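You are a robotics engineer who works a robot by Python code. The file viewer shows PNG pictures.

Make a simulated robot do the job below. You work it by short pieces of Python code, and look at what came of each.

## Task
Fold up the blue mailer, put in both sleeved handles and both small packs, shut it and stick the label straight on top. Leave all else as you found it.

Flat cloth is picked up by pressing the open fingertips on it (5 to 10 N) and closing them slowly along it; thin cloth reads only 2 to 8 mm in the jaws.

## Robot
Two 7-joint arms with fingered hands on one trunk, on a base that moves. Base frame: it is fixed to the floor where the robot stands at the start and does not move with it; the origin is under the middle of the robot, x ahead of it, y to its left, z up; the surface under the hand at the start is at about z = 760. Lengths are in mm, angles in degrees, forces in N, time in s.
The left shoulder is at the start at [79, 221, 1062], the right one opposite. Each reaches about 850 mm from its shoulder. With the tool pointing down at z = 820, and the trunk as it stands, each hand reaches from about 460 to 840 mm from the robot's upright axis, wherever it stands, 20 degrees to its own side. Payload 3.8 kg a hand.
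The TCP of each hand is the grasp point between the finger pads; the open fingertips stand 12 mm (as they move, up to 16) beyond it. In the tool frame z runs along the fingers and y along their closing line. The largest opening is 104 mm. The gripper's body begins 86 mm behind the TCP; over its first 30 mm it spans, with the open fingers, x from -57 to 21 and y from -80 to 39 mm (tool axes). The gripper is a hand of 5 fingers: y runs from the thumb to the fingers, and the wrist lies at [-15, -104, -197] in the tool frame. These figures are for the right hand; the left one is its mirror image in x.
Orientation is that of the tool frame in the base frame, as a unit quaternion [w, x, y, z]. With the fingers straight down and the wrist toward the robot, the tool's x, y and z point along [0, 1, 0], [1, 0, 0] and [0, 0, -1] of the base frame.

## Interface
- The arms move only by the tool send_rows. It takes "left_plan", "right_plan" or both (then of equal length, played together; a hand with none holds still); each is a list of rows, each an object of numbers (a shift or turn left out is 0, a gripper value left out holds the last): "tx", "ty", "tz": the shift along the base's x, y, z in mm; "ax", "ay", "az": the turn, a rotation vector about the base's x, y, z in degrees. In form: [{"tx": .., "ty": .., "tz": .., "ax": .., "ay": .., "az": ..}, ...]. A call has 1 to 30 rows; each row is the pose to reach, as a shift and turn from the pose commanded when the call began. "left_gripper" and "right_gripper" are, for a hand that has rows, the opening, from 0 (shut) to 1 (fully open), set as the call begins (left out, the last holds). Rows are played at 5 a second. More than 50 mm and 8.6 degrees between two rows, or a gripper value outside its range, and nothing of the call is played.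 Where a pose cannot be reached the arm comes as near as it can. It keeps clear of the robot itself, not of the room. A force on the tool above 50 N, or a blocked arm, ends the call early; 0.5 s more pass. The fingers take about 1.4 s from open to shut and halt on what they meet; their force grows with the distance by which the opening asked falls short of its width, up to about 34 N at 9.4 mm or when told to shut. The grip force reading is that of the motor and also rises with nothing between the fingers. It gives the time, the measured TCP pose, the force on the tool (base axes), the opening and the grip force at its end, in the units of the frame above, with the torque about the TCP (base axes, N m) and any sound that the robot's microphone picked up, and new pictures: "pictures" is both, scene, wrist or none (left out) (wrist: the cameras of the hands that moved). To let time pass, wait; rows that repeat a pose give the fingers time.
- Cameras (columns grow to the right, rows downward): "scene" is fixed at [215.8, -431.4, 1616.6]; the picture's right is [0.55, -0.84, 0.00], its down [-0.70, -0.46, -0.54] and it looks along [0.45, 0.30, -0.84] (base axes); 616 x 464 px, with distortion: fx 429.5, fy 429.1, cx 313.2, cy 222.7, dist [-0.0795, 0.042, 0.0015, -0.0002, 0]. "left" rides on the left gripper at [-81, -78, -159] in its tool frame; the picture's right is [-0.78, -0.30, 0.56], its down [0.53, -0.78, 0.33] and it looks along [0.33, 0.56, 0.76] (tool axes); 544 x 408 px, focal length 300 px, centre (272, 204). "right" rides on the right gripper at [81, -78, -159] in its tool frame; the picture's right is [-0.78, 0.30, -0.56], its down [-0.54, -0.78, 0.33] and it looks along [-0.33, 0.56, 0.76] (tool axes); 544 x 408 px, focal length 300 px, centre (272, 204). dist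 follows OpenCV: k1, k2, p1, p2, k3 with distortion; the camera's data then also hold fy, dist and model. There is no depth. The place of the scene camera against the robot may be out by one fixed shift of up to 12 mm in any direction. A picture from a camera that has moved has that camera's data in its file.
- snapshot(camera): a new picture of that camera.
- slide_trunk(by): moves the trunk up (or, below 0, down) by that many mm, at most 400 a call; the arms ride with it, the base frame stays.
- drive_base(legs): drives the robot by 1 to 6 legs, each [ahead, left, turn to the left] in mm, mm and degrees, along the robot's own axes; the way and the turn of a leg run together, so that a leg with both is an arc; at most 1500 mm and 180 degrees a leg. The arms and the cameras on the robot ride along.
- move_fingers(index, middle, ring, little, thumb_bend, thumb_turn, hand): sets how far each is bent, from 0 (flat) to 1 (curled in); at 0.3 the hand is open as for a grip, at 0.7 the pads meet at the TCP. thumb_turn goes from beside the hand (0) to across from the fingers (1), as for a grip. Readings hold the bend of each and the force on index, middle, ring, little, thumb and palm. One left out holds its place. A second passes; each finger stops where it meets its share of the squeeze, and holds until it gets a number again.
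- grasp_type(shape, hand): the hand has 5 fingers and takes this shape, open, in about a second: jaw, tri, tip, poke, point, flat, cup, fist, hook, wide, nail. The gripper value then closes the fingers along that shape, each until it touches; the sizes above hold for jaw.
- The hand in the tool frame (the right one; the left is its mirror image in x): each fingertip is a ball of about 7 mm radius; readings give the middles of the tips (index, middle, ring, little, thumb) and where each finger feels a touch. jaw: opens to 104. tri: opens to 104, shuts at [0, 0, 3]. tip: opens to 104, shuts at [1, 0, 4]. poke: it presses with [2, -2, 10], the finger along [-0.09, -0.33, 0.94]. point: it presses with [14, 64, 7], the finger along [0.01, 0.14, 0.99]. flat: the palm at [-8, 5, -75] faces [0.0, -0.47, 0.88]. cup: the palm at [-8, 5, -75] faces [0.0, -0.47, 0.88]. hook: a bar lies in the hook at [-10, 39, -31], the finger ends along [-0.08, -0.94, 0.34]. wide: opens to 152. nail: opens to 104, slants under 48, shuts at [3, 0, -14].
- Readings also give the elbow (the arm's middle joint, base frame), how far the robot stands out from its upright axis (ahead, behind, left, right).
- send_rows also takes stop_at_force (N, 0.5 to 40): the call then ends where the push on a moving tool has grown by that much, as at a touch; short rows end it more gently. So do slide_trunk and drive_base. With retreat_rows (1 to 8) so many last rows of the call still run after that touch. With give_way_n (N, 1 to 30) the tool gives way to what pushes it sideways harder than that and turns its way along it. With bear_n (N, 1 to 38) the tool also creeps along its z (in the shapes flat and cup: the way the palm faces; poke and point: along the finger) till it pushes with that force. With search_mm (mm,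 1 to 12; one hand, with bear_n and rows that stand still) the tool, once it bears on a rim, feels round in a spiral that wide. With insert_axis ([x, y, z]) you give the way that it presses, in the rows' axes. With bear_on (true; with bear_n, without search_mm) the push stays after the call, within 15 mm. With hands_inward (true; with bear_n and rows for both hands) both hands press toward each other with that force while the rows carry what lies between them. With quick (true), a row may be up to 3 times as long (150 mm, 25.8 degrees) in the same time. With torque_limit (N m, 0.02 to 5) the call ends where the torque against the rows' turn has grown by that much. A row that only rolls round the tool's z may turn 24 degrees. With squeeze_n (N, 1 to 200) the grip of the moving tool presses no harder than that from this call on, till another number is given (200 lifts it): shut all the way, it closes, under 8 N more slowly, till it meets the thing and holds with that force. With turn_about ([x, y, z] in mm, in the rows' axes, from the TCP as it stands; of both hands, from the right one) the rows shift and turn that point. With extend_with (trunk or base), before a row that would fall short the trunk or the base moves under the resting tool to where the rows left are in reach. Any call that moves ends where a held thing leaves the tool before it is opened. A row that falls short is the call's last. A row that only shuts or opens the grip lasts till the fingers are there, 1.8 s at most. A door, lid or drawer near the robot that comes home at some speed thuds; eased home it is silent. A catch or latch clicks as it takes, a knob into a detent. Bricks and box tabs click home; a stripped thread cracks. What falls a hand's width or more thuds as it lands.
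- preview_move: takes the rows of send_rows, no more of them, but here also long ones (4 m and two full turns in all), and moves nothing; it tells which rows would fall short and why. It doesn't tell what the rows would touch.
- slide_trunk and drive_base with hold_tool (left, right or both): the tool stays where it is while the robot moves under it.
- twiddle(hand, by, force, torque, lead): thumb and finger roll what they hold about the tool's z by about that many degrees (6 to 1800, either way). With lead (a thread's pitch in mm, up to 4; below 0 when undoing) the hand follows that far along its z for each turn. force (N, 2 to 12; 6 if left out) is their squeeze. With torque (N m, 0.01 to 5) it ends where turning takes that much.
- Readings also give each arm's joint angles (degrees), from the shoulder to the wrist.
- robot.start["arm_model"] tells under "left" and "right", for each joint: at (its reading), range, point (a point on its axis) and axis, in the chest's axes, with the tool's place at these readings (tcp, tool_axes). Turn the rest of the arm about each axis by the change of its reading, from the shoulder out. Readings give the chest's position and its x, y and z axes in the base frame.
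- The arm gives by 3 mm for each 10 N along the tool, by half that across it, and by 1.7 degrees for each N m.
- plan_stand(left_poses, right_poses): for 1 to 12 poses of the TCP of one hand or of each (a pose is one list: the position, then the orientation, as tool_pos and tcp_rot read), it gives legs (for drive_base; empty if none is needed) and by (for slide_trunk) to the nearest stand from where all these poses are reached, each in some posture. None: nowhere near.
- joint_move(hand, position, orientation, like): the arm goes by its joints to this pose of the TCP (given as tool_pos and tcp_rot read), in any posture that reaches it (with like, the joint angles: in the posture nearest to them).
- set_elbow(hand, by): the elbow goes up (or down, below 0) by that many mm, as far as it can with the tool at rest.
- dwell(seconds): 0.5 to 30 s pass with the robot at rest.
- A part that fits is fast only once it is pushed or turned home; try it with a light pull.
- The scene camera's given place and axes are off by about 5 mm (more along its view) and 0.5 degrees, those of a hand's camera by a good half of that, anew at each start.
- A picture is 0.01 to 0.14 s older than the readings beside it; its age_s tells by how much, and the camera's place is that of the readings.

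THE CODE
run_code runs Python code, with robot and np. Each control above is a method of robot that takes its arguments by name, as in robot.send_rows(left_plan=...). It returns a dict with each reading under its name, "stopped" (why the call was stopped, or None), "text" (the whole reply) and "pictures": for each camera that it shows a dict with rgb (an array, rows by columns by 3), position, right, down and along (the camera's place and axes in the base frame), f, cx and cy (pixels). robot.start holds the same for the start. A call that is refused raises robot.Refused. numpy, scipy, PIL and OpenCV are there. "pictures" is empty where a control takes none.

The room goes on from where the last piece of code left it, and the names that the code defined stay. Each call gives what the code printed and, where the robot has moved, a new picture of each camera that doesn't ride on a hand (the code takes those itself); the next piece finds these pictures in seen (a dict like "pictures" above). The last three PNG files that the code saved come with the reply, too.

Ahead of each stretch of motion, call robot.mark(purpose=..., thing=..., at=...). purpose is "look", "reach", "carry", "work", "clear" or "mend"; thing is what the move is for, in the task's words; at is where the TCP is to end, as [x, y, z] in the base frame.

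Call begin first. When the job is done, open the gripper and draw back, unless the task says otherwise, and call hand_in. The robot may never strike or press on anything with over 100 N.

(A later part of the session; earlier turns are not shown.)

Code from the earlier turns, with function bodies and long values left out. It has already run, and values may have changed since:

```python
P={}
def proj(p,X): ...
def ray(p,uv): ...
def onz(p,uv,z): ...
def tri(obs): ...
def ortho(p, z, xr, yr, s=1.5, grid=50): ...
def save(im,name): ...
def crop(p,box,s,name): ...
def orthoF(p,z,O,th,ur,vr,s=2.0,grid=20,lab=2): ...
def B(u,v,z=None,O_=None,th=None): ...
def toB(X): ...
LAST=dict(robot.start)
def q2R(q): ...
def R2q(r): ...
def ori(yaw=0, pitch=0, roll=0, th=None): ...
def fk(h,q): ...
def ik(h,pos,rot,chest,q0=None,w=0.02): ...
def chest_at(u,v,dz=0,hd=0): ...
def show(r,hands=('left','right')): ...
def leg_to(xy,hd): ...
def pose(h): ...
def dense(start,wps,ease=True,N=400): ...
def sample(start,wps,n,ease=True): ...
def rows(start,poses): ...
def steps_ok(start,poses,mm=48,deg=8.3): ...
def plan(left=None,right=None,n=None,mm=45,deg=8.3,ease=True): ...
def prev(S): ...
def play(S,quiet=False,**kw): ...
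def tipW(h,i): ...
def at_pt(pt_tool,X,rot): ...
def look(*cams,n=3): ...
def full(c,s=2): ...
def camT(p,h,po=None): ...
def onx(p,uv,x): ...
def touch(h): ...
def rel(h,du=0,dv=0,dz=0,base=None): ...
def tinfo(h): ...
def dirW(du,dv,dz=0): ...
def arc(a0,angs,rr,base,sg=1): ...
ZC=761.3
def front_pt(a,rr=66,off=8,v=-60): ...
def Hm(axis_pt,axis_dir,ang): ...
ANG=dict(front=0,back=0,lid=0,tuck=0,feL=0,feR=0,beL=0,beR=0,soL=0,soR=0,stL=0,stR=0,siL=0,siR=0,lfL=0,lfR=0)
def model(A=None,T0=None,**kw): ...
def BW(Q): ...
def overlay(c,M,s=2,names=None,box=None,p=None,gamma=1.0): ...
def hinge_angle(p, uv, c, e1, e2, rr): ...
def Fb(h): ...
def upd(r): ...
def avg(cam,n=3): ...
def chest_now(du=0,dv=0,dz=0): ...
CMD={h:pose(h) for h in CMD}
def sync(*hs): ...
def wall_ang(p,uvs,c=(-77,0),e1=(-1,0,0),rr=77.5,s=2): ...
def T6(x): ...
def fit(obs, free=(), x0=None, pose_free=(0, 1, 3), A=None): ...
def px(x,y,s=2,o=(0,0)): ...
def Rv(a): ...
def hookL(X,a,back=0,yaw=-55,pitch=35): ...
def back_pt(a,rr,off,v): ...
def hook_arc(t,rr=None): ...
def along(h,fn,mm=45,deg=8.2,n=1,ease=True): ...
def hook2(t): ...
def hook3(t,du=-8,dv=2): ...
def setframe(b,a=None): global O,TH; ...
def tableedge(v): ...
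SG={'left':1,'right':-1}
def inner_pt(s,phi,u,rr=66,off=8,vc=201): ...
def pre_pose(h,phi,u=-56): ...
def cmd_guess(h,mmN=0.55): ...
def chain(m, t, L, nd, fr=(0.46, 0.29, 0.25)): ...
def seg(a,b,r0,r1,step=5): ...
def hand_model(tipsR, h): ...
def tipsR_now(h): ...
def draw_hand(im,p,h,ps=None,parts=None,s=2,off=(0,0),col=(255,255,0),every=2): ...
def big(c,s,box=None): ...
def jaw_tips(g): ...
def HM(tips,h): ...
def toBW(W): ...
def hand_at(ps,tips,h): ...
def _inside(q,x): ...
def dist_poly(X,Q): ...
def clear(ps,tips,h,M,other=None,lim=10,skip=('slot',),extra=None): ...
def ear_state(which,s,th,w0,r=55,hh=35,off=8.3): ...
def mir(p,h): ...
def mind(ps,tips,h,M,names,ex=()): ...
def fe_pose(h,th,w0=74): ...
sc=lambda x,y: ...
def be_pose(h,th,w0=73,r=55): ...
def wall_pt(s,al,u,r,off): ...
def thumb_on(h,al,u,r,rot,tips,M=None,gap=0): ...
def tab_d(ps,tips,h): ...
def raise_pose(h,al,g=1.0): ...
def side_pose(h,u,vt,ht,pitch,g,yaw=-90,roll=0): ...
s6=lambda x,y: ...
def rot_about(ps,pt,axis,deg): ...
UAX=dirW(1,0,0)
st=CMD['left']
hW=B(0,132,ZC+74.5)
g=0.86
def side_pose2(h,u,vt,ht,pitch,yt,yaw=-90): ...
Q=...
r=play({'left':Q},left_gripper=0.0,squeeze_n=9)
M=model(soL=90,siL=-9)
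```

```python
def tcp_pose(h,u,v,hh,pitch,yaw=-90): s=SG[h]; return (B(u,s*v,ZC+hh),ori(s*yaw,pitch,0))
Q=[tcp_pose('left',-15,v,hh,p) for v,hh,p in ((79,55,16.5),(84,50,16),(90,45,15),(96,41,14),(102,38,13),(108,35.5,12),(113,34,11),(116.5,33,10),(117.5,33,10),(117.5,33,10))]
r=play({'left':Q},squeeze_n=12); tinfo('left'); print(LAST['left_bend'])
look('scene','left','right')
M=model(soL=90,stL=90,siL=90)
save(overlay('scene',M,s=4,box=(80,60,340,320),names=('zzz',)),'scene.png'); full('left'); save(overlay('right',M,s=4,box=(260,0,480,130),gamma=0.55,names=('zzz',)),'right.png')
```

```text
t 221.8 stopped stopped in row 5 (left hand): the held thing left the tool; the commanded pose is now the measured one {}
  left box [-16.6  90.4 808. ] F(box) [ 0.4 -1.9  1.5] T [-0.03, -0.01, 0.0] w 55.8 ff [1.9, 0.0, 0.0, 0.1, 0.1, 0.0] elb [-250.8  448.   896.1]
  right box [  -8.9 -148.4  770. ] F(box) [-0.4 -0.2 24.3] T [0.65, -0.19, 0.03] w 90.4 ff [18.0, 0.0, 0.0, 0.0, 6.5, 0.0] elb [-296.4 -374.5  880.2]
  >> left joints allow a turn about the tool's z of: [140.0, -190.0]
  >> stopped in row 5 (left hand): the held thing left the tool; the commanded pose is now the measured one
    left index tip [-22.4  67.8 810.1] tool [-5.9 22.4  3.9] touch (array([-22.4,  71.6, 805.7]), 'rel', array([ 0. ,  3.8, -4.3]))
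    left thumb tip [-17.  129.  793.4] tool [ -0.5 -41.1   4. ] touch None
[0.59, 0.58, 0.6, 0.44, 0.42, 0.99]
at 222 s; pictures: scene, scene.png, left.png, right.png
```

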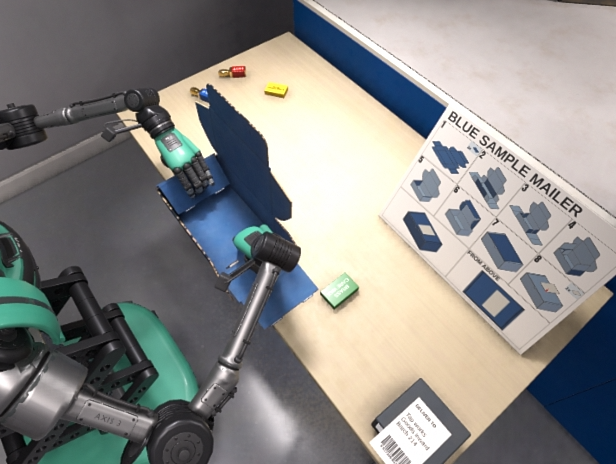

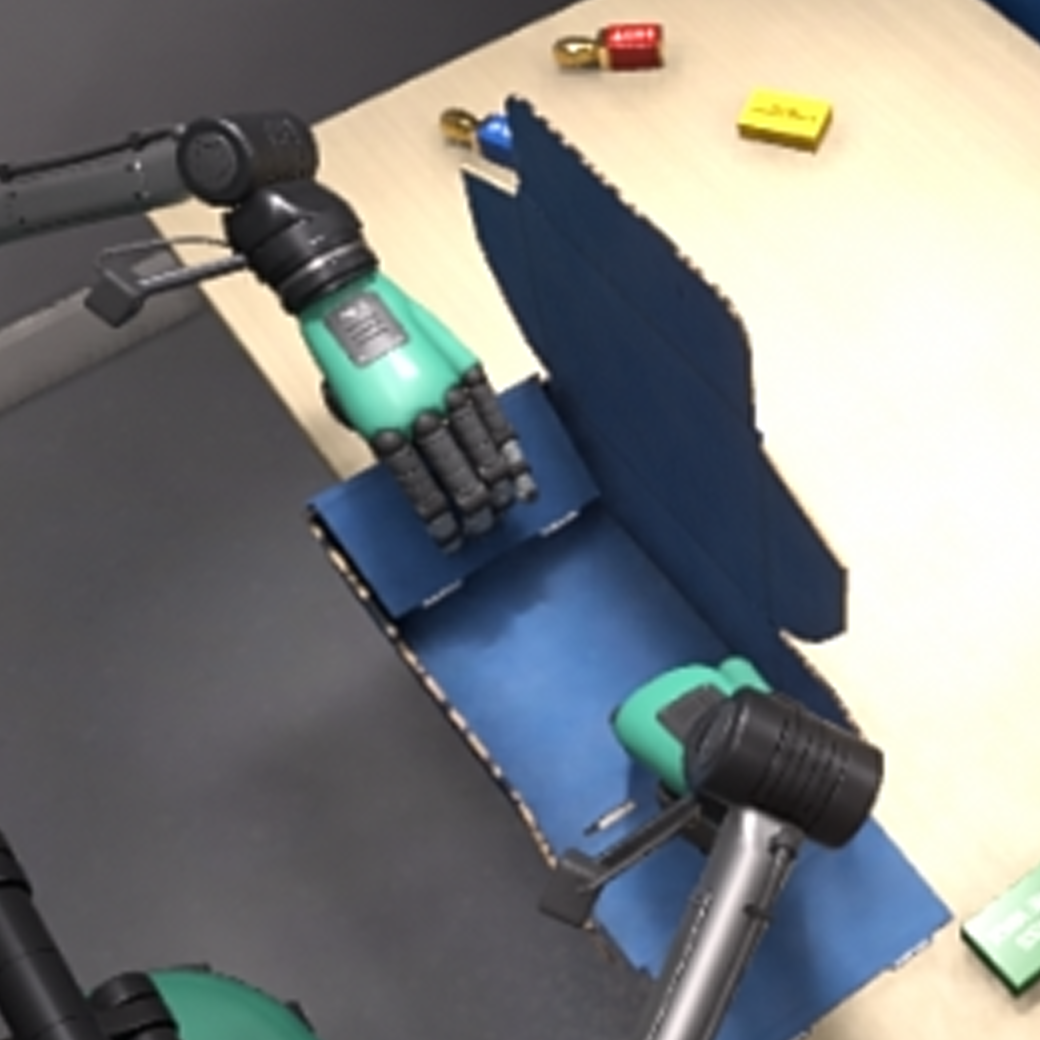

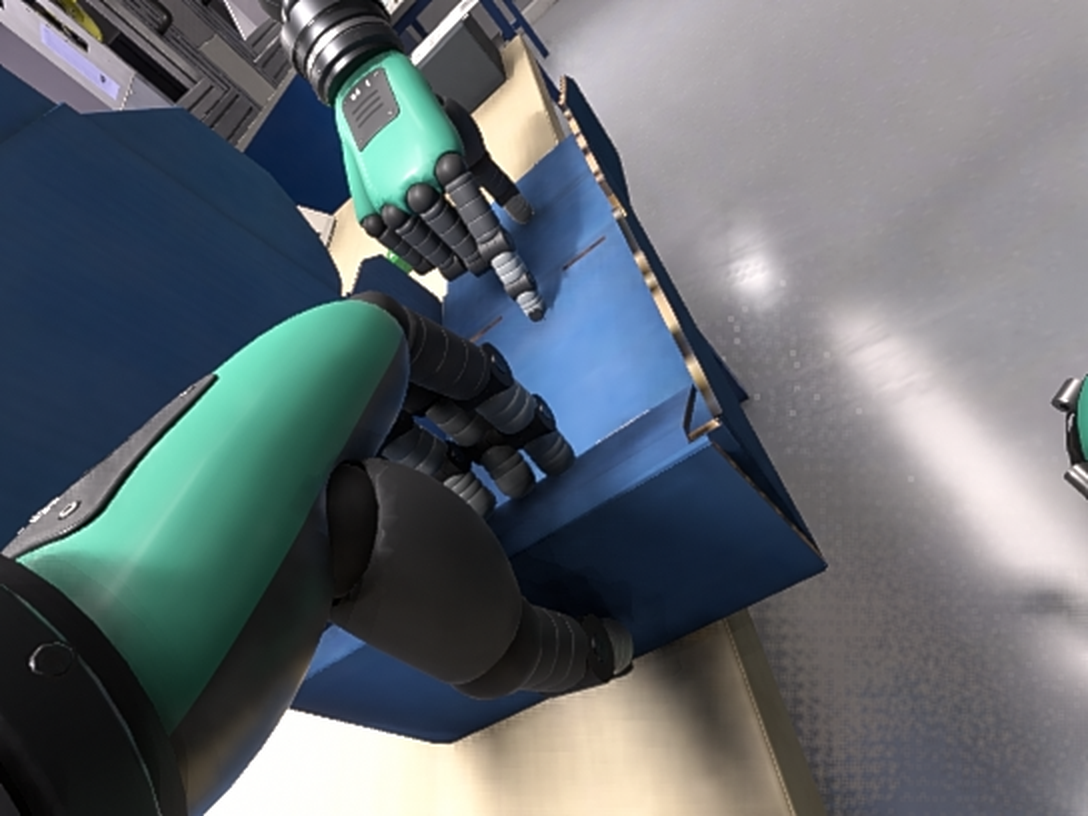

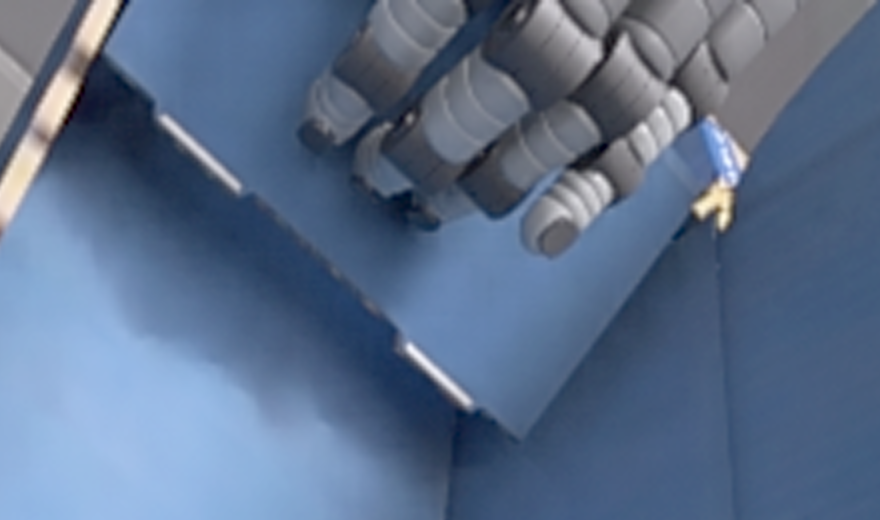

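```python
sync('left')
Q=[tcp_pose('left',-15,v,hh,p) for v,hh,p in ((91,45,14.5),(93,43,14),(96,41,13.5),(99.5,39,13),(103,37,12.5),(107,35.5,12),(111,34,11),(114,33,10.5),(116.5,33,10),(117.5,33,10),(117.5,33,10))]
r=play({'left':Q},left_gripper=0.0,squeeze_n=25); tinfo('left'); print(LAST['left_bend'],LAST['left_fingertips'])
look('scene','left','right')
save(overlay('scene',M,s=4,box=(80,60,340,320),names=('zzz',)),'scene.png'); full('left'); save(overlay('right',M,s=4,box=(260,0,480,130),gamma=0.55,names=('zzz',)),'right.png')
```

```text
t 226.8 stopped None {}
  left box [-15.7 109.1 802.6] F(box) [  0.7 -17.6  14.3] T [-0.3, 0.1, -0.05] w 10.0 ff [21.3, 13.8, 2.4, 0.0, 15.0, 0.1] elb [-254.2  449.6  904. ]
  right box [ -10.3 -149.3  769.6] F(box) [ 1.7  5.8 25.4] T [0.21, -0.02, -0.01] w 93.3 ff [14.3, 0.0, 0.1, 0.0, 11.4, 0.0] elb [-294.6 -373.6  878. ]
  >> left joints allow a turn about the tool's z of: [140.0, -190.0]
    left index tip [-23.6  98.4 798.9] tool [-7.9  9.8  5.7] touch (array([-23.6, 102.9, 797.9]), 'rel', array([ 0. ,  4.5, -1. ]))
    left middle tip [ -5.5  97.6 800.3] tool [10.3 10.8  4.6] touch (array([ -4.4, 101.5, 798.3]), 'rel', array([ 1.,  4., -2.]))
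    left ring tip [ 11.5  98.  804.6] tool [27.3 11.2  0.4] touch (array([ 11.5, 102.9, 804.1]), 'rel', array([ 0. ,  4.9, -0.5]))
    left thumb tip [-15.9 128.2 796.6] tool [ -0.3 -19.9   2.1] touch (array([-15.4, 122.9, 797.3]), 'rel', array([ 0.6, -5.3,  0.7]))
[0.64, 0.66, 0.68, 0.45, 0.57, 1.0] [[-7.9, 9.8, 5.7], [10.3, 10.8, 4.6], [27.3, 11.2, 0.4], [43.5, 41.6, -11.5], [-0.3, -19.9, 2.1]]
at 227 s; pictures: scene, scene.png, left.png, right.png
```

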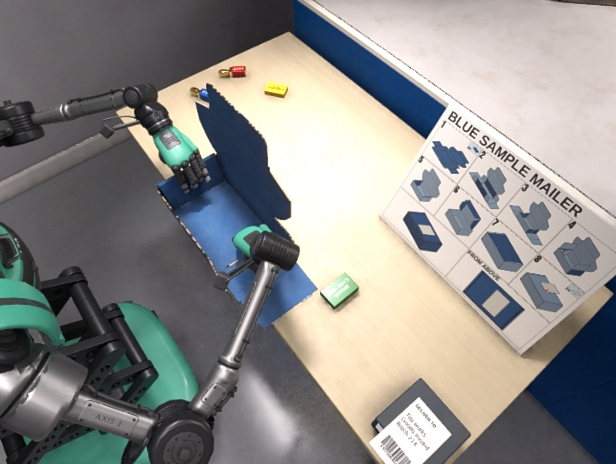

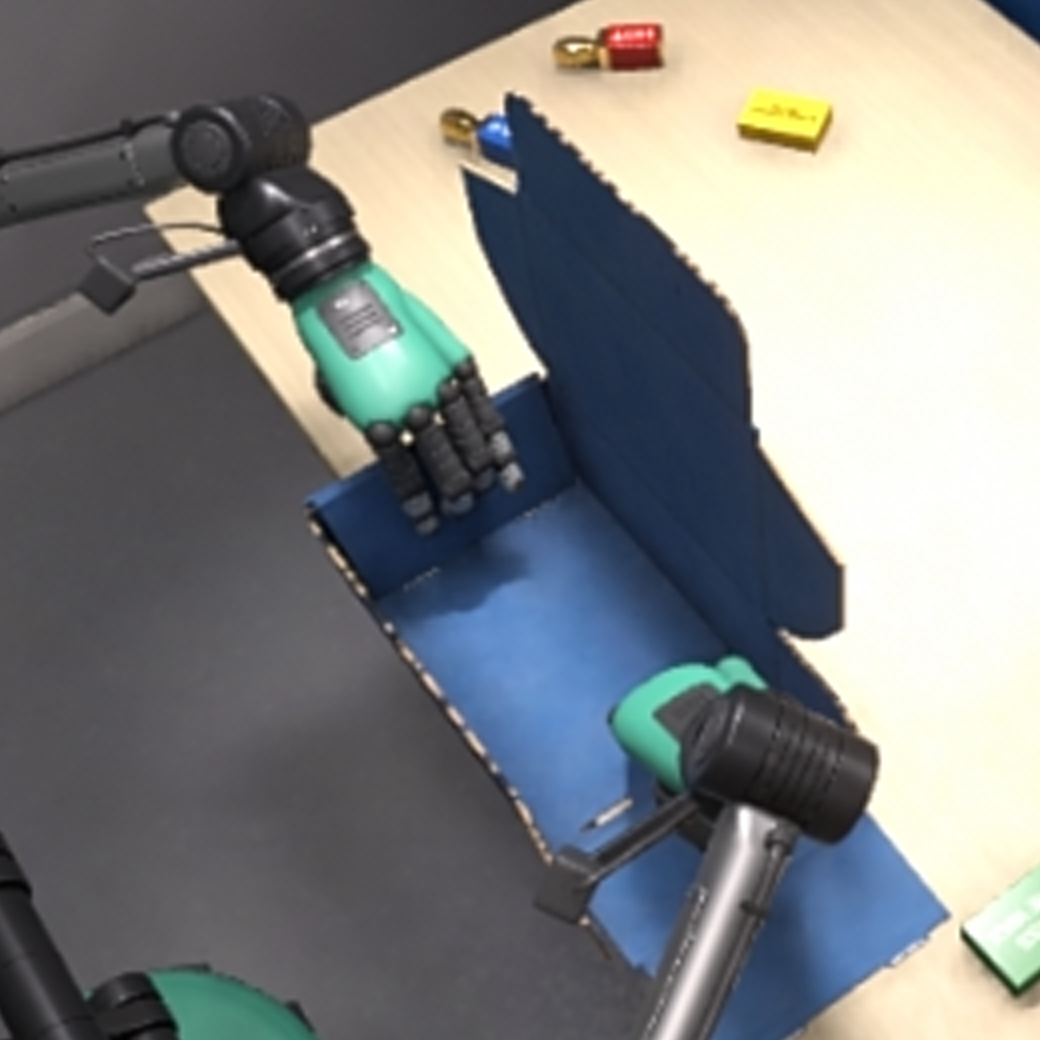

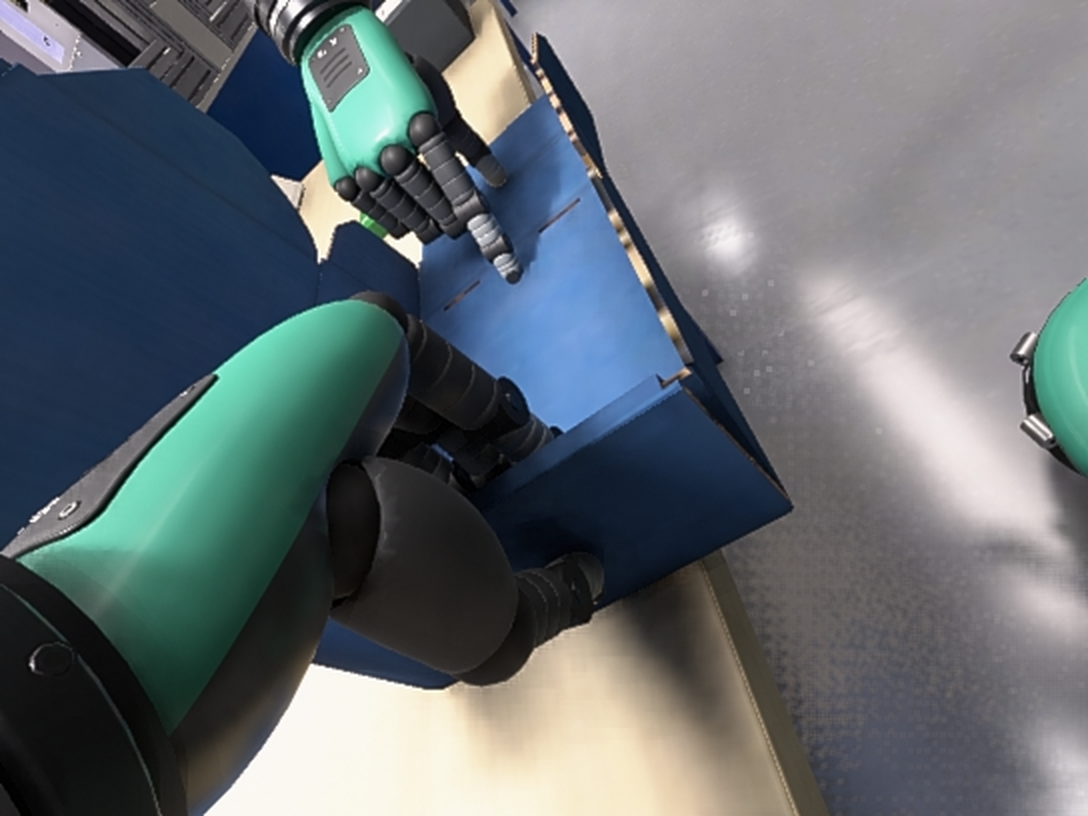

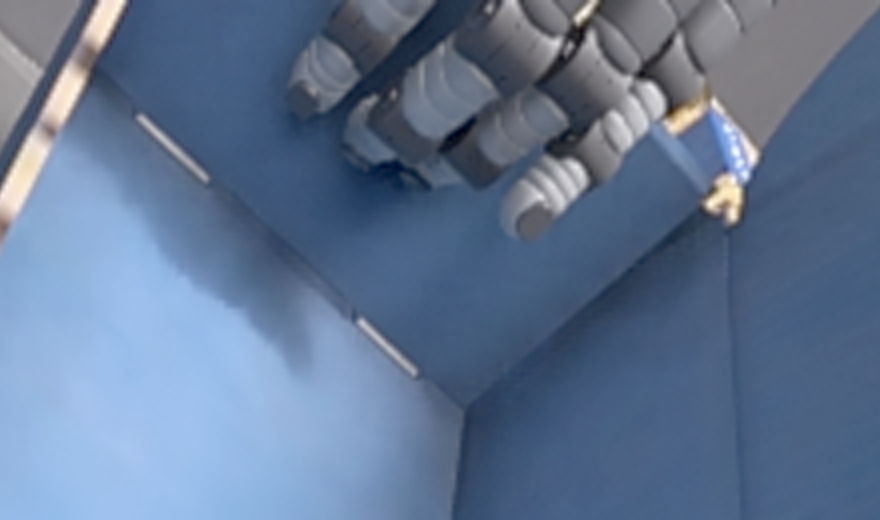

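```python
print(r['text'][-900:])
im=overlay('left',M,s=10,box=(270,160,400,270),gamma=0.7,names=('zzz',)); save(im,'a.png')
im=overlay('scene',M,s=14,box=(150,145,235,220),gamma=0.6,names=('zzz',)); save(im,'b.png')
p4=lambda x,y: px(x,y,4,(260,0))
for nm,a_,b_ in (('tab front end',p4(137,116),sc(404,587)),('tab front inner',p4(208,181),sc(438,570)),('tab back inner',p4(357,319),sc(524,517)),('tab back end',p4(417,374),sc(556,501))):
    X,e=tri([(P['right'],a_),(P['scene'],b_)]); print(nm,toB(X).round(1),np.round(e,1),'on floor',toB(onz(P['right'],a_,763)).round(1))
```

```text
: [0.004, 0.183, 0.983, -0.008]
right_force: [3.3, 5.1, 25.4]
right_still pressing with: 26
right_ft_torque: [0.21, -0.02, -0.01]
right_width: 93.3
right_grip_force: 0.2
right_shape: nail
right_bend: [0.29, 0.93, 0.95, 0.96, 0.38, 0.98]
right_finger forces: [14.3, 0.0, 0.1, 0.0, 11.4, 0.0]
right_fingertips: [[0.6, 59.4, 2.4], [-8.6, -3.2, -48.0], [-24.3, -7.4, -54.9], [-36.8, -8.2, -61.0], [-0.4, -56.8, 1.0]]
right_touch: [[2.2, 63.3, 6.0], -, -, -, [3.7, -62.6, 8.2]]
right_joint angles: [42.5, 43.8, -24.4, 102.6, 82.4, -87.8, -54.6]
right_elbow: [163.2, -217.6, 878.0]
left joints allow a turn about the tool's z of: [140.0, -190.0]
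trunk travel left (down, up): [-149.0, 307.0]
robot x, y, heading: [95.5, 240.6, -18.0]
stands out: [552.0, 382.0, 490.0, 494.0]
chest position: [128.8, 227.9, 1071.1]
chest axes: [[0.9235, -0.299, -0.2404], [0.3082, 0.9513, 0.0008], [0.2284, -0.0748, 0.9707]]
tab front end [-51.   89.  766.4] [1.7 1.7] on floor [-48.3  95.4 763. ]
tab front inner [-28.6  84.  769.5] [2.2 2.2] on floor [-23.7  95.6 763. ]
tab back inner [ 31.   87.9 766.8] [0.8 0.8] on floor [ 33.3  95.5 763. ]
tab back end [ 52.8  83.6 769.3] [0.3 0.3] on floor [ 58.5  95.6 763. ]
at 227 s; pictures: a.png, b.png
```

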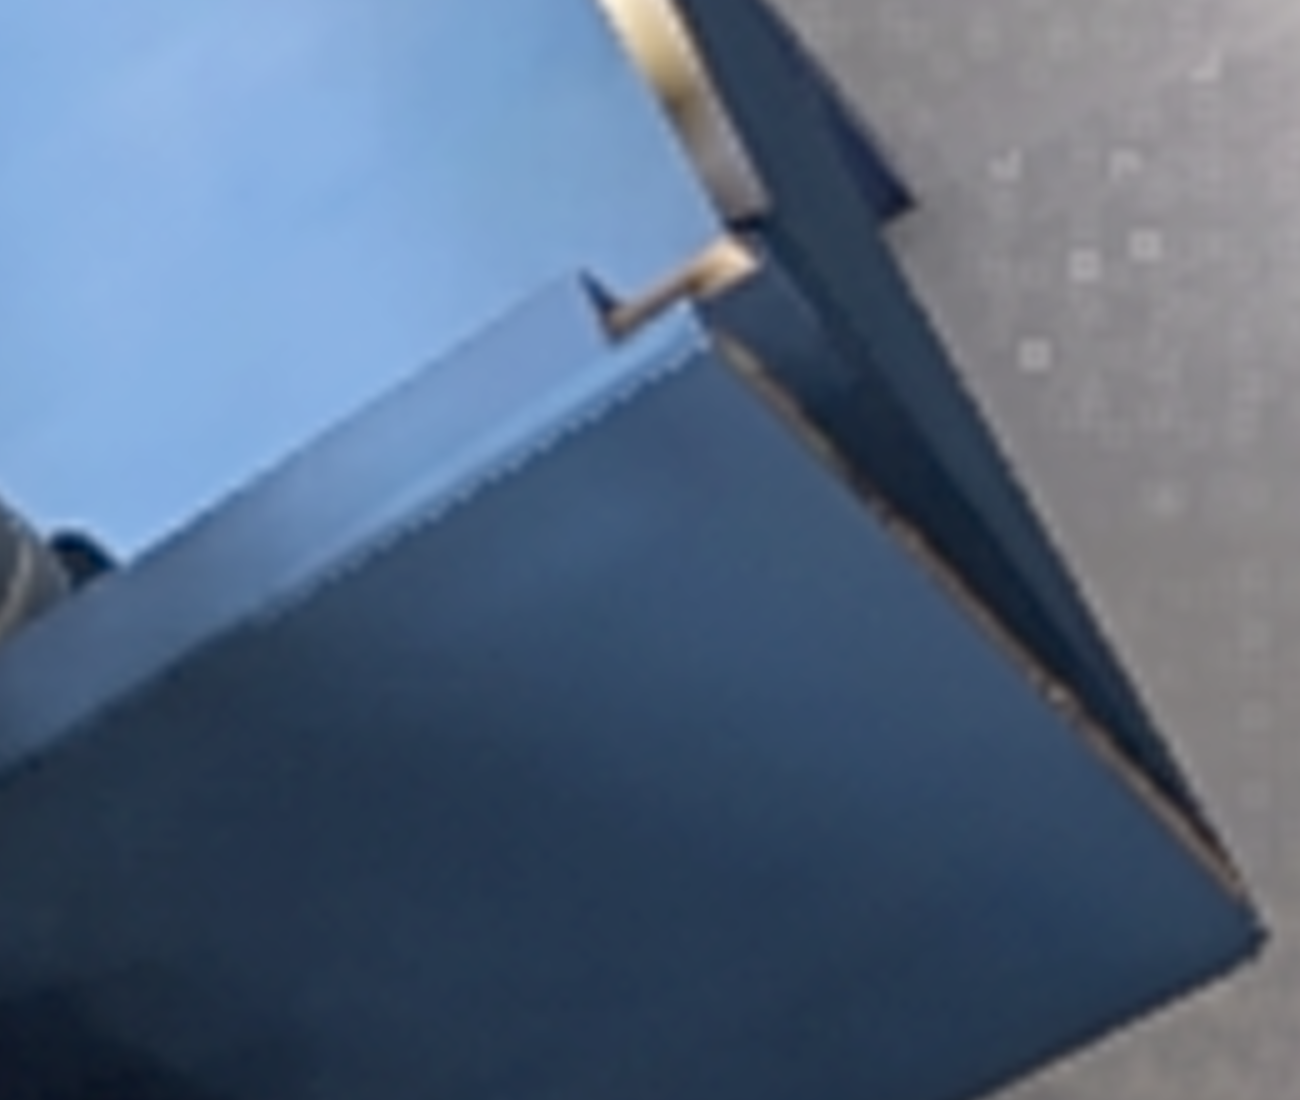

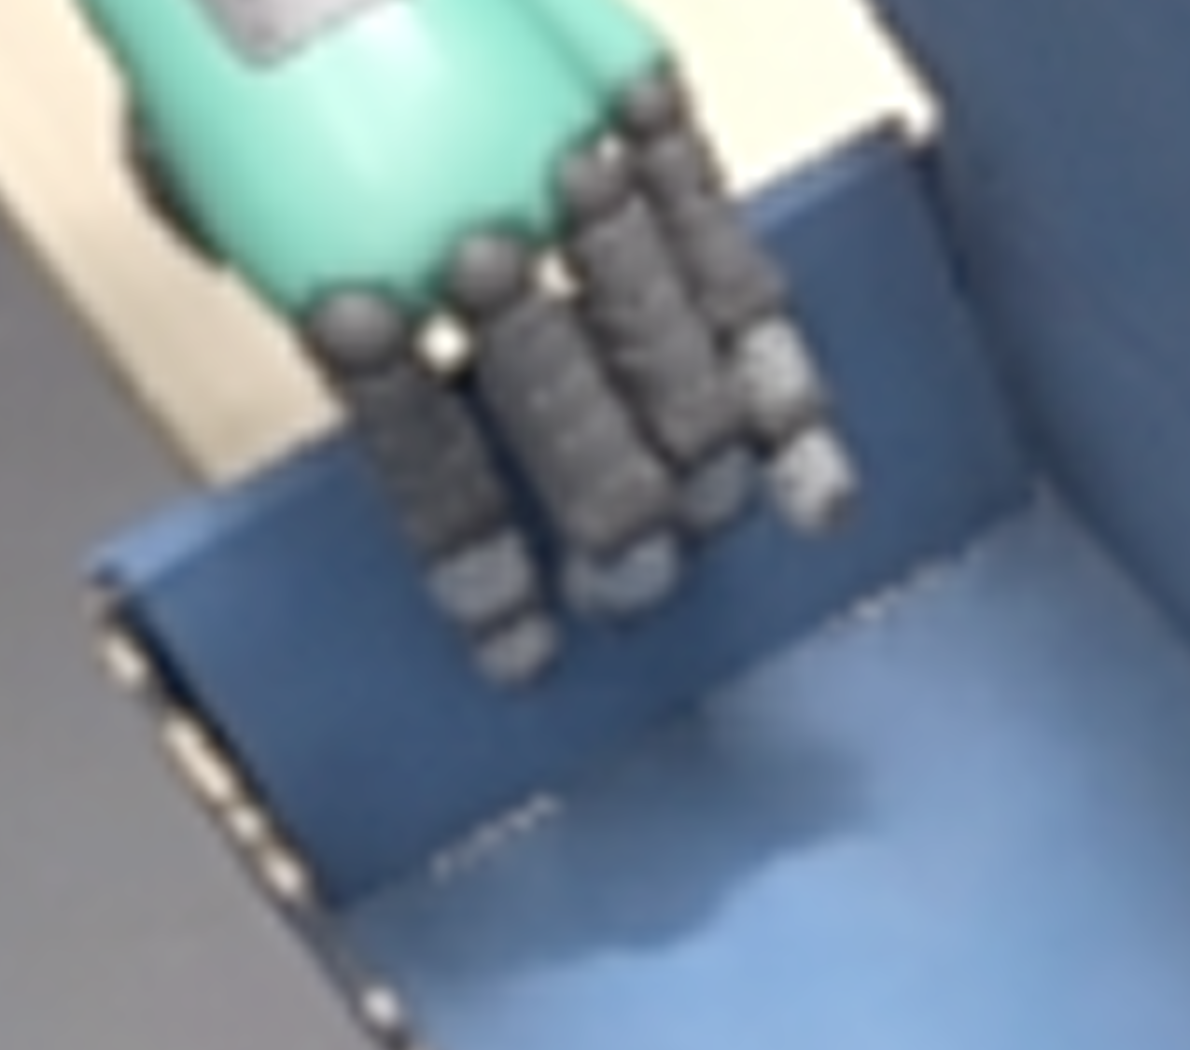

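```python
Q=[tcp_pose('left',-15,v,hh,p) for v,hh,p in ((116,37,12),(115,40,16),(115,42,20),(115.5,43,23),(116.5,43,24),(117,43,24),(117,43,24))]
r=play({'left':Q},squeeze_n=34); tinfo('left'); print(LAST['left_bend'],LAST['left_fingertips']); print([l for l in r['text'].split('\n') if 'sound' in l or 'click' in l or 'heard' in l])
look('scene','left','right')
save(overlay('scene',M,s=8,box=(140,130,260,240),gamma=0.7,names=('zzz',)),'scene.png'); full('left'); save(overlay('right',M,s=4,box=(260,0,480,130),gamma=0.55,names=('zzz',)),'right.png')
```

```text
t 230.7 stopped None {}
  left box [-16.4 111.5 802.9] F(box) [  0.9 -13.1  -0.1] T [0.11, -0.11, -0.06] w 9.0 ff [21.8, 13.6, 6.0, 0.0, 29.4, 0.0] elb [-276.4  456.5  885.8]
  right box [  -9.1 -148.4  770.1] F(box) [ 1.1  5.9 26.3] T [0.35, -0.03, 0.03] w 88.2 ff [15.3, 0.0, 0.0, 0.1, 10.3, 0.0] elb [-297.3 -371.7  882.3]
  >> left joints allow a turn about the tool's z of: [140.0, -190.0]
    left index tip [-21.6  98.8 800.6] tool [-5.1 10.7  7.3] touch (array([-22.7, 102.5, 800.6]), 'rel', array([-1.1,  3.7, -0. ]))
    left middle tip [ -7.9  97.8 802.3] tool [ 8.6 12.2  6.1] touch (array([ -7.8, 102.8, 800. ]), 'rel', array([ 0.1,  5. , -2.3]))
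    left ring tip [ 10.5  99.  808.1] tool [27.  13.3  0.2] touch (array([ 10.6, 103.4, 805.5]), 'rel', array([ 0. ,  4.4, -2.6]))
    left thumb tip [-15.7 127.4 794.5] tool [  0.5 -18.    1.2] touch (array([-15.8, 122.8, 794.6]), 'rel', array([-0. , -4.7,  0.1]))
[0.63, 0.65, 0.66, 0.45, 0.58, 1.0] [[-5.1, 10.7, 7.3], [8.6, 12.2, 6.1], [27.0, 13.3, 0.2], [42.3, 40.2, -12.1], [0.5, -18.0, 1.2]]
[]
at 231 s; pictures: scene, scene.png, left.png, right.png
```

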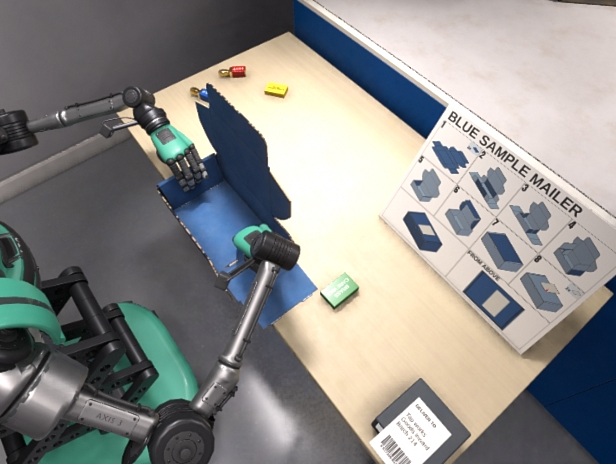

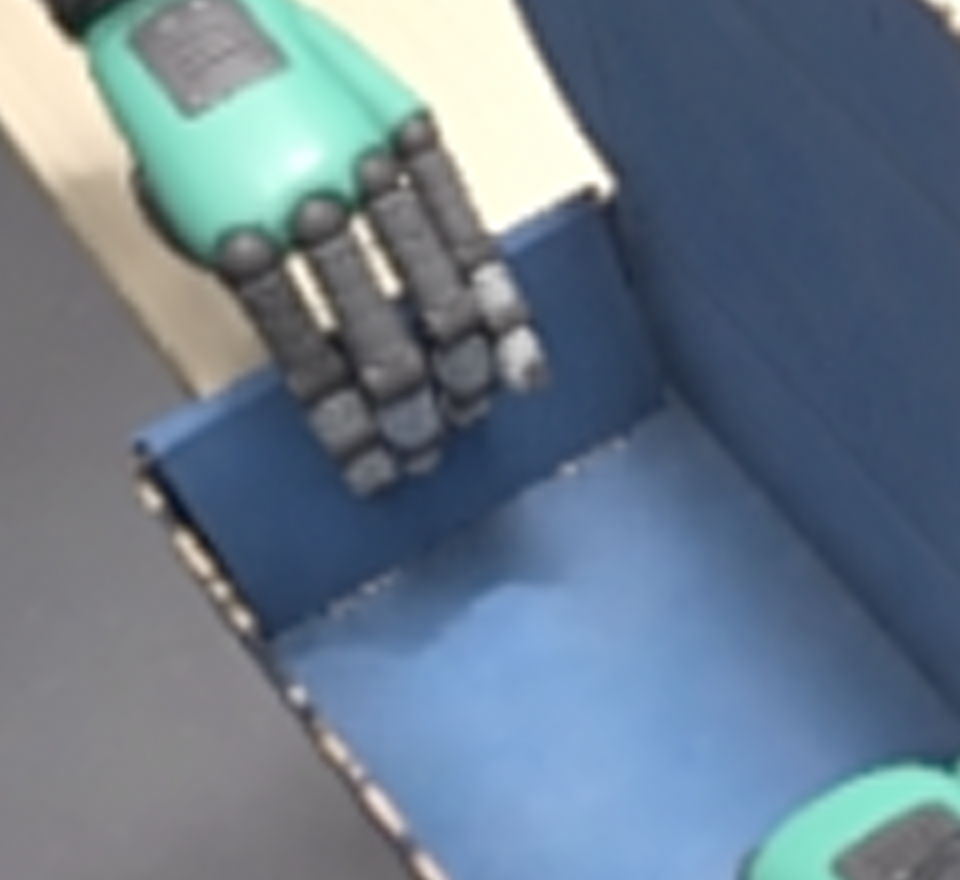

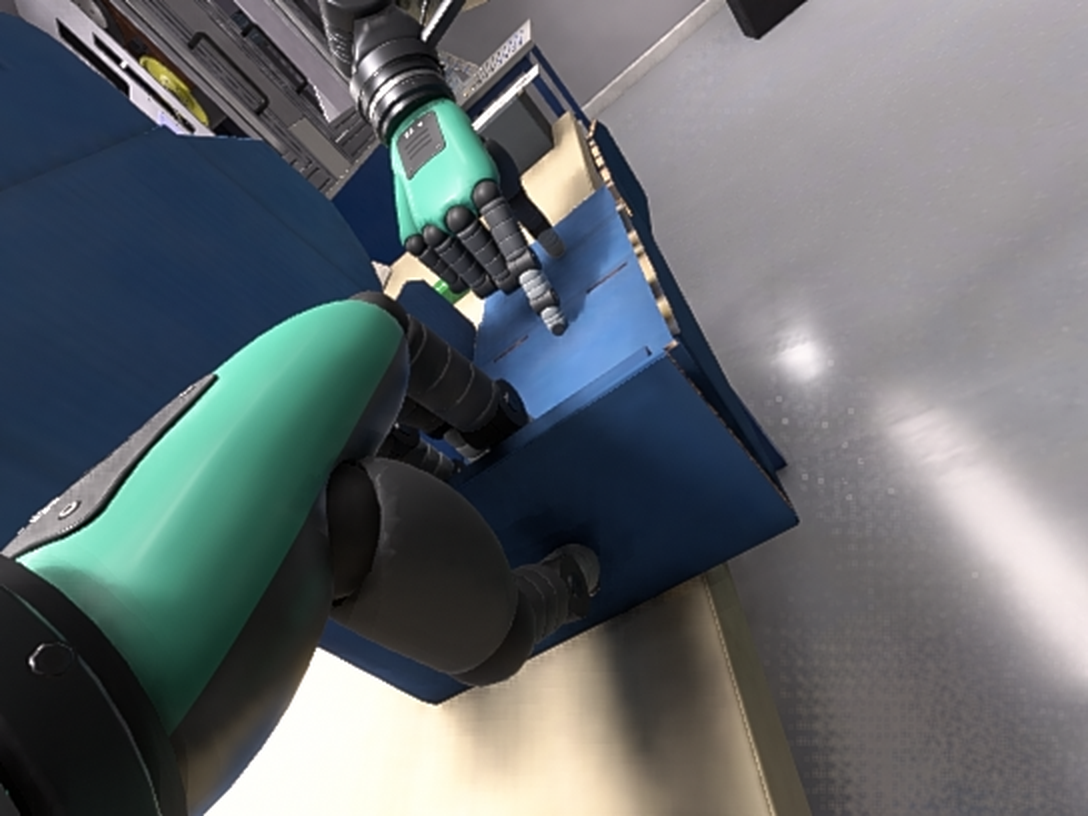

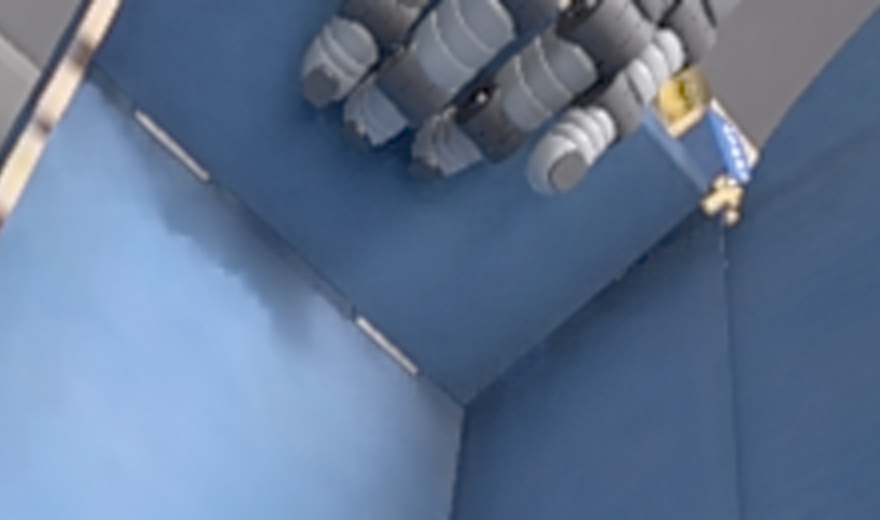

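```python
Q=[tcp_pose('left',-13,v,hh,p) for v,hh,p in ((113,42,22),(111,39,17),(110,33,12),(109,26,8),(108,20,6),(108,17,5))]
r=play({'left':Q},squeeze_n=7); tinfo('left'); print(LAST['left_bend'],LAST['left_fingertips'])
look('right'); save(overlay('right',M,s=4,box=(260,0,480,130),gamma=0.55,names=('zzz',)),'a.png')
```

```text
t 234.9 stopped None {}
  left box [-13.4 102.8 789.6] F(box) [-0.6 -9.5 20.5] T [-0.07, 0.05, 0.0] w 16.1 ff [12.6, 7.6, 0.1, 0.1, 6.6, 0.0] elb [-238.9  436.2  907. ]
  right box [ -10.1 -149.   769.3] F(box) [ 1.2  5.  24.9] T [0.3, -0.06, 0.05] w 87.4 ff [14.6, 0.0, 0.1, 0.1, 10.4, 0.1] elb [-295.5 -372.6  880.2]
  >> left joints allow a turn about the tool's z of: [140.0, -120.0]
    left index tip [-19.6  94.5 785.2] tool [-6.2  7.8  5.2] touch (array([-19.8,  98.8, 784.4]), 'rel', array([-0.2,  4.2, -0.8]))
    left middle tip [ -2.2  93.7 786.1] tool [11.2  8.7  4.5] touch (array([ -2.8,  97.9, 784.3]), 'rel', array([-0.6,  4.2, -1.7]))
    left thumb tip [-12.9 128.9 784. ] tool [  0.4 -26.5   2.9] touch (array([-14.8, 123.7, 784.5]), 'rel', array([-1.9, -5.2,  0.5]))
[0.66, 0.68, 0.68, 0.46, 0.55, 1.0] [[-6.2, 7.8, 5.2], [11.2, 8.7, 4.5], [26.6, 10.7, -0.4], [42.2, 39.3, -11.0], [0.4, -26.5, 2.9]]
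at 235 s; pictures: scene, a.png
```

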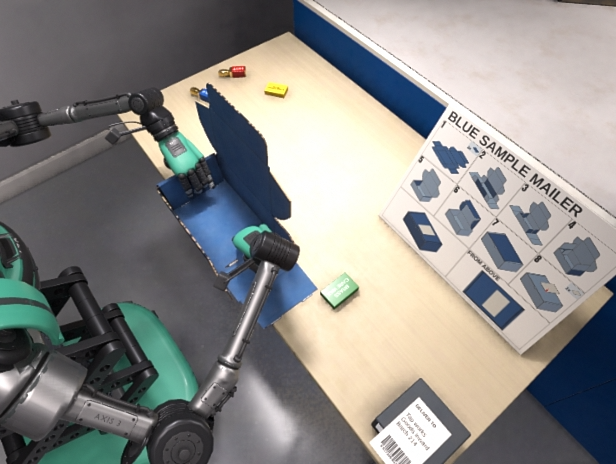

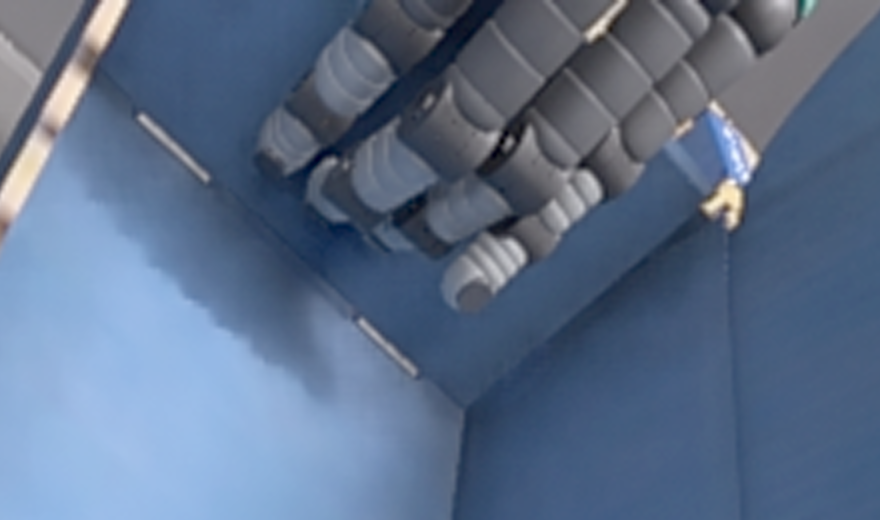

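```python
Q=[tcp_pose('left',-13,v,hh,p) for v,hh,p in ((102,21,5),(99,16,5),(98.5,14.5,5),(98.5,14.5,5))]
r=play({'left':Q}); tinfo('left')
Q=[tcp_pose('left',-13,v,hh,p) for v,hh,p in ((101,15.5,6),(104,17,8),(107,18,9),(110,19,10),(113,19.5,10),(116,19.5,10),(117.5,19.5,10),(117.5,19.5,10))]
r=play({'left':Q},squeeze_n=34); tinfo('left'); print(LAST['left_bend'],LAST['left_fingertips']); print([l for l in r['text'].split('\n') if 'sound' in l or 'click' in l or 'heard' in l])
look('scene','left','right')
save(overlay('scene',M,s=8,box=(140,130,260,240),gamma=0.7,names=('zzz',)),'scene.png'); full('left'); save(overlay('right',M,s=4,box=(260,0,480,130),gamma=0.55,names=('zzz',)),'right.png')
```

```text
t 238.0 stopped None {}
  left box [-14.4  99.3 781.1] F(box) [-2.5  0.5 13.8] T [0.15, -0.02, -0.03] w 17.1 ff [7.4, 3.9, 0.0, 0.1, 9.7, 0.0] elb [-232.9  435.8  900.7]
  right box [ -10.2 -149.1  769.5] F(box) [ 1.3  2.2 24.5] T [0.51, -0.13, 0.03] w 87.4 ff [16.2, 0.1, 0.0, 0.0, 8.4, 0.0] elb [-295.7 -372.8  883.3]
  >> left joints allow a turn about the tool's z of: [150.0, -120.0]
    left index tip [-21.8  93.6 777.9] tool [-7.4  5.3  3.7] touch (array([-20.4,  96.7, 776.2]), 'rel', array([ 1.4,  3.1, -1.7]))
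    left middle tip [ -3.9  91.7 777.8] tool [10.4  7.3  4. ] touch (array([ -3.4,  96.5, 777.2]), 'rel', array([ 0.6,  4.9, -0.6]))
    left thumb tip [-13.7 130.4 776.2] tool [  0.8 -31.5   2.1] touch (array([-14.6, 125.7, 775.6]), 'rel', array([-0.9, -4.8, -0.6]))
t 239.9 stopped None {'heard': 'click, click'}
  left box [-13.  112.4 780.6] F(box) [  1.5 -13.1   0.3] T [-0.03, -0.05, -0.11] w 2.5 ff [20.9, 15.2, 1.3, 0.0, 23.5, 0.0] elb [-254.4  450.4  903.9]
  right box [  -9.  -148.3  771.9] F(box) [ 1.3  3.9 27.1] T [0.44, -0.02, 0.1] w 86.9 ff [16.3, 0.0, 0.1, 0.0, 10.5, 0.1] elb [-292.8 -372.5  880.8]
  >> left joints allow a turn about the tool's z of: [140.0, -130.0]
  >> heard: click, click
    left index tip [-18.9 108.4 777.7] tool [-5.9  3.4  3.6] touch (array([-19.1, 112.6, 776. ]), 'rel', array([-0.2,  4.3, -1.7]))
    left middle tip [ -0.9 108.7 777.3] tool [12.1  2.9  3.9] touch (array([ -1.3, 112.2, 776.5]), 'rel', array([-0.4,  3.5, -0.9]))
    left ring tip [ 13.4 106.8 783.5] tool [26.4  5.8 -1.8] touch (array([ 13.9, 112. , 783.7]), 'rel', array([0.5, 5.1, 0.3]))
    left thumb tip [-12.7 125.8 777.3] tool [  0.2 -13.8   0.8] touch (array([-13.3, 122.5, 778.1]), 'rel', array([-0.6, -3.3,  0.8]))
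[0.7, 0.71, 0.71, 0.48, 0.62, 1.0] [[-5.9, 3.4, 3.6], [12.1, 2.9, 3.9], [26.4, 5.8, -1.8], [43.8, 38.3, -11.0], [0.2, -13.8, 0.8]]
['heard: click, click']
at 240 s; pictures: scene, scene.png, left.png, right.png
```

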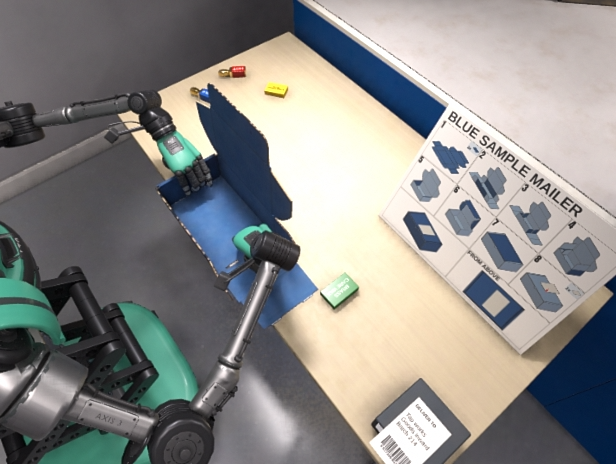

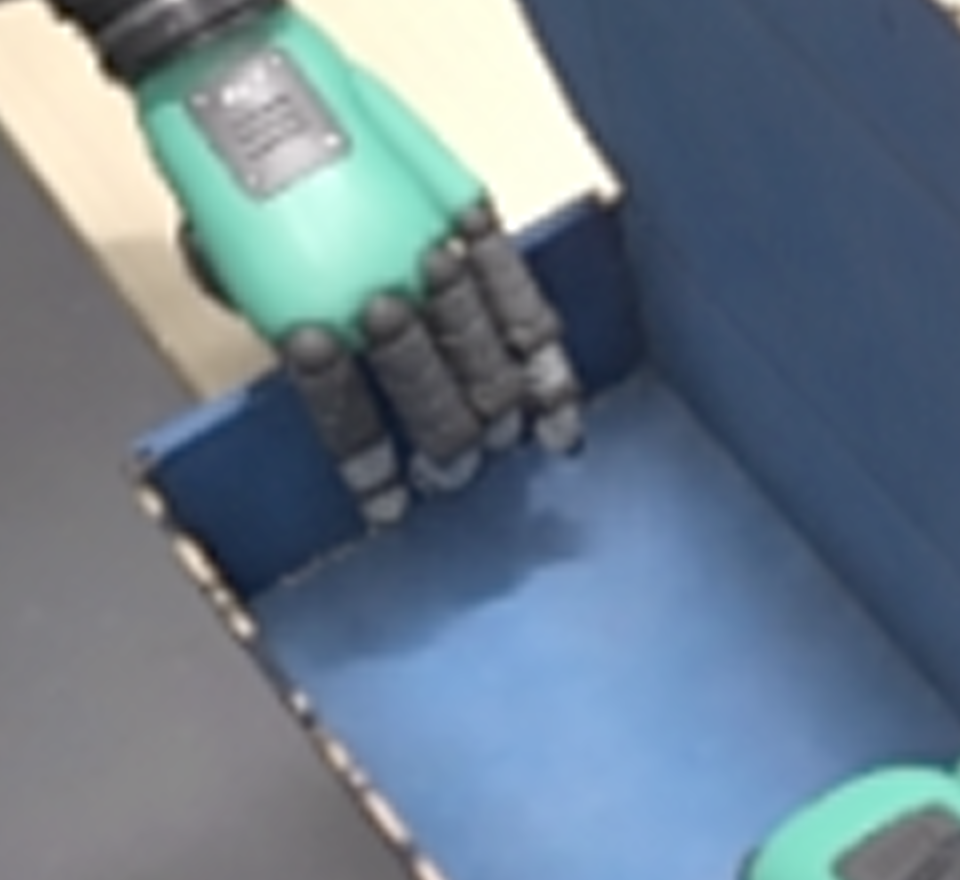

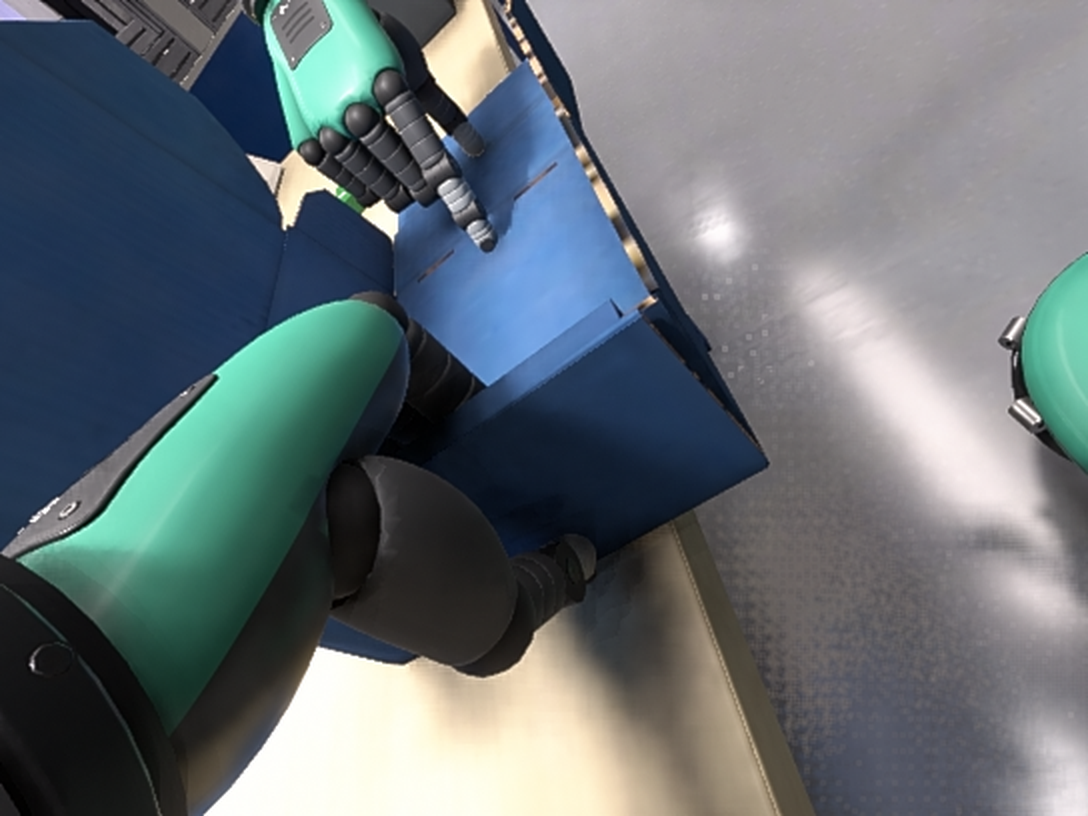

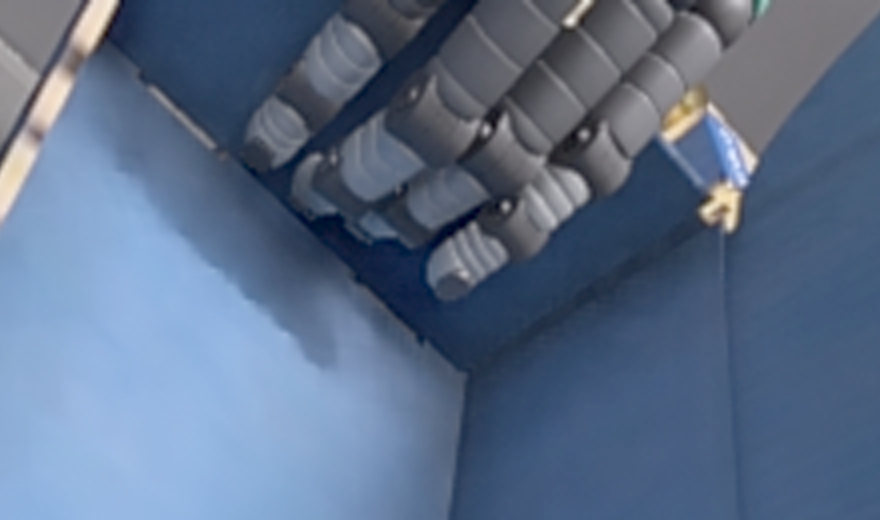

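```python
ANG.update(soL=89,stL=95,siL=86,feL=90,beL=90,front=88,back=87,lid=3,feR=-8)
obs=[(P['left'],'soL',0,px(768,464)),(P['left'],'soL',1,px(641,316)),(P['left'],'slotRb',1,px(555,166)),(P['left'],'slotRb',0,px(514,200)),(P['right'],'back',3,p4(468,371))]
look('scene'); full('right'); save(overlay('scene',model(),s=4,box=(110,80,370,340)),'scene.png'); save(overlay('right',model(),s=2),'right.png')
print(tableedge(-270),tableedge(-190),tableedge(0),tableedge(120))
print(toB(np.array(LAST['robot x, y, heading'][:2])))
```

```text
-55.19523695273997 -52.59283262426875 -46.41212234414962 -42.5085158514428
[-494.1   44.2]
at 243 s; pictures: scene.png, right.png
```

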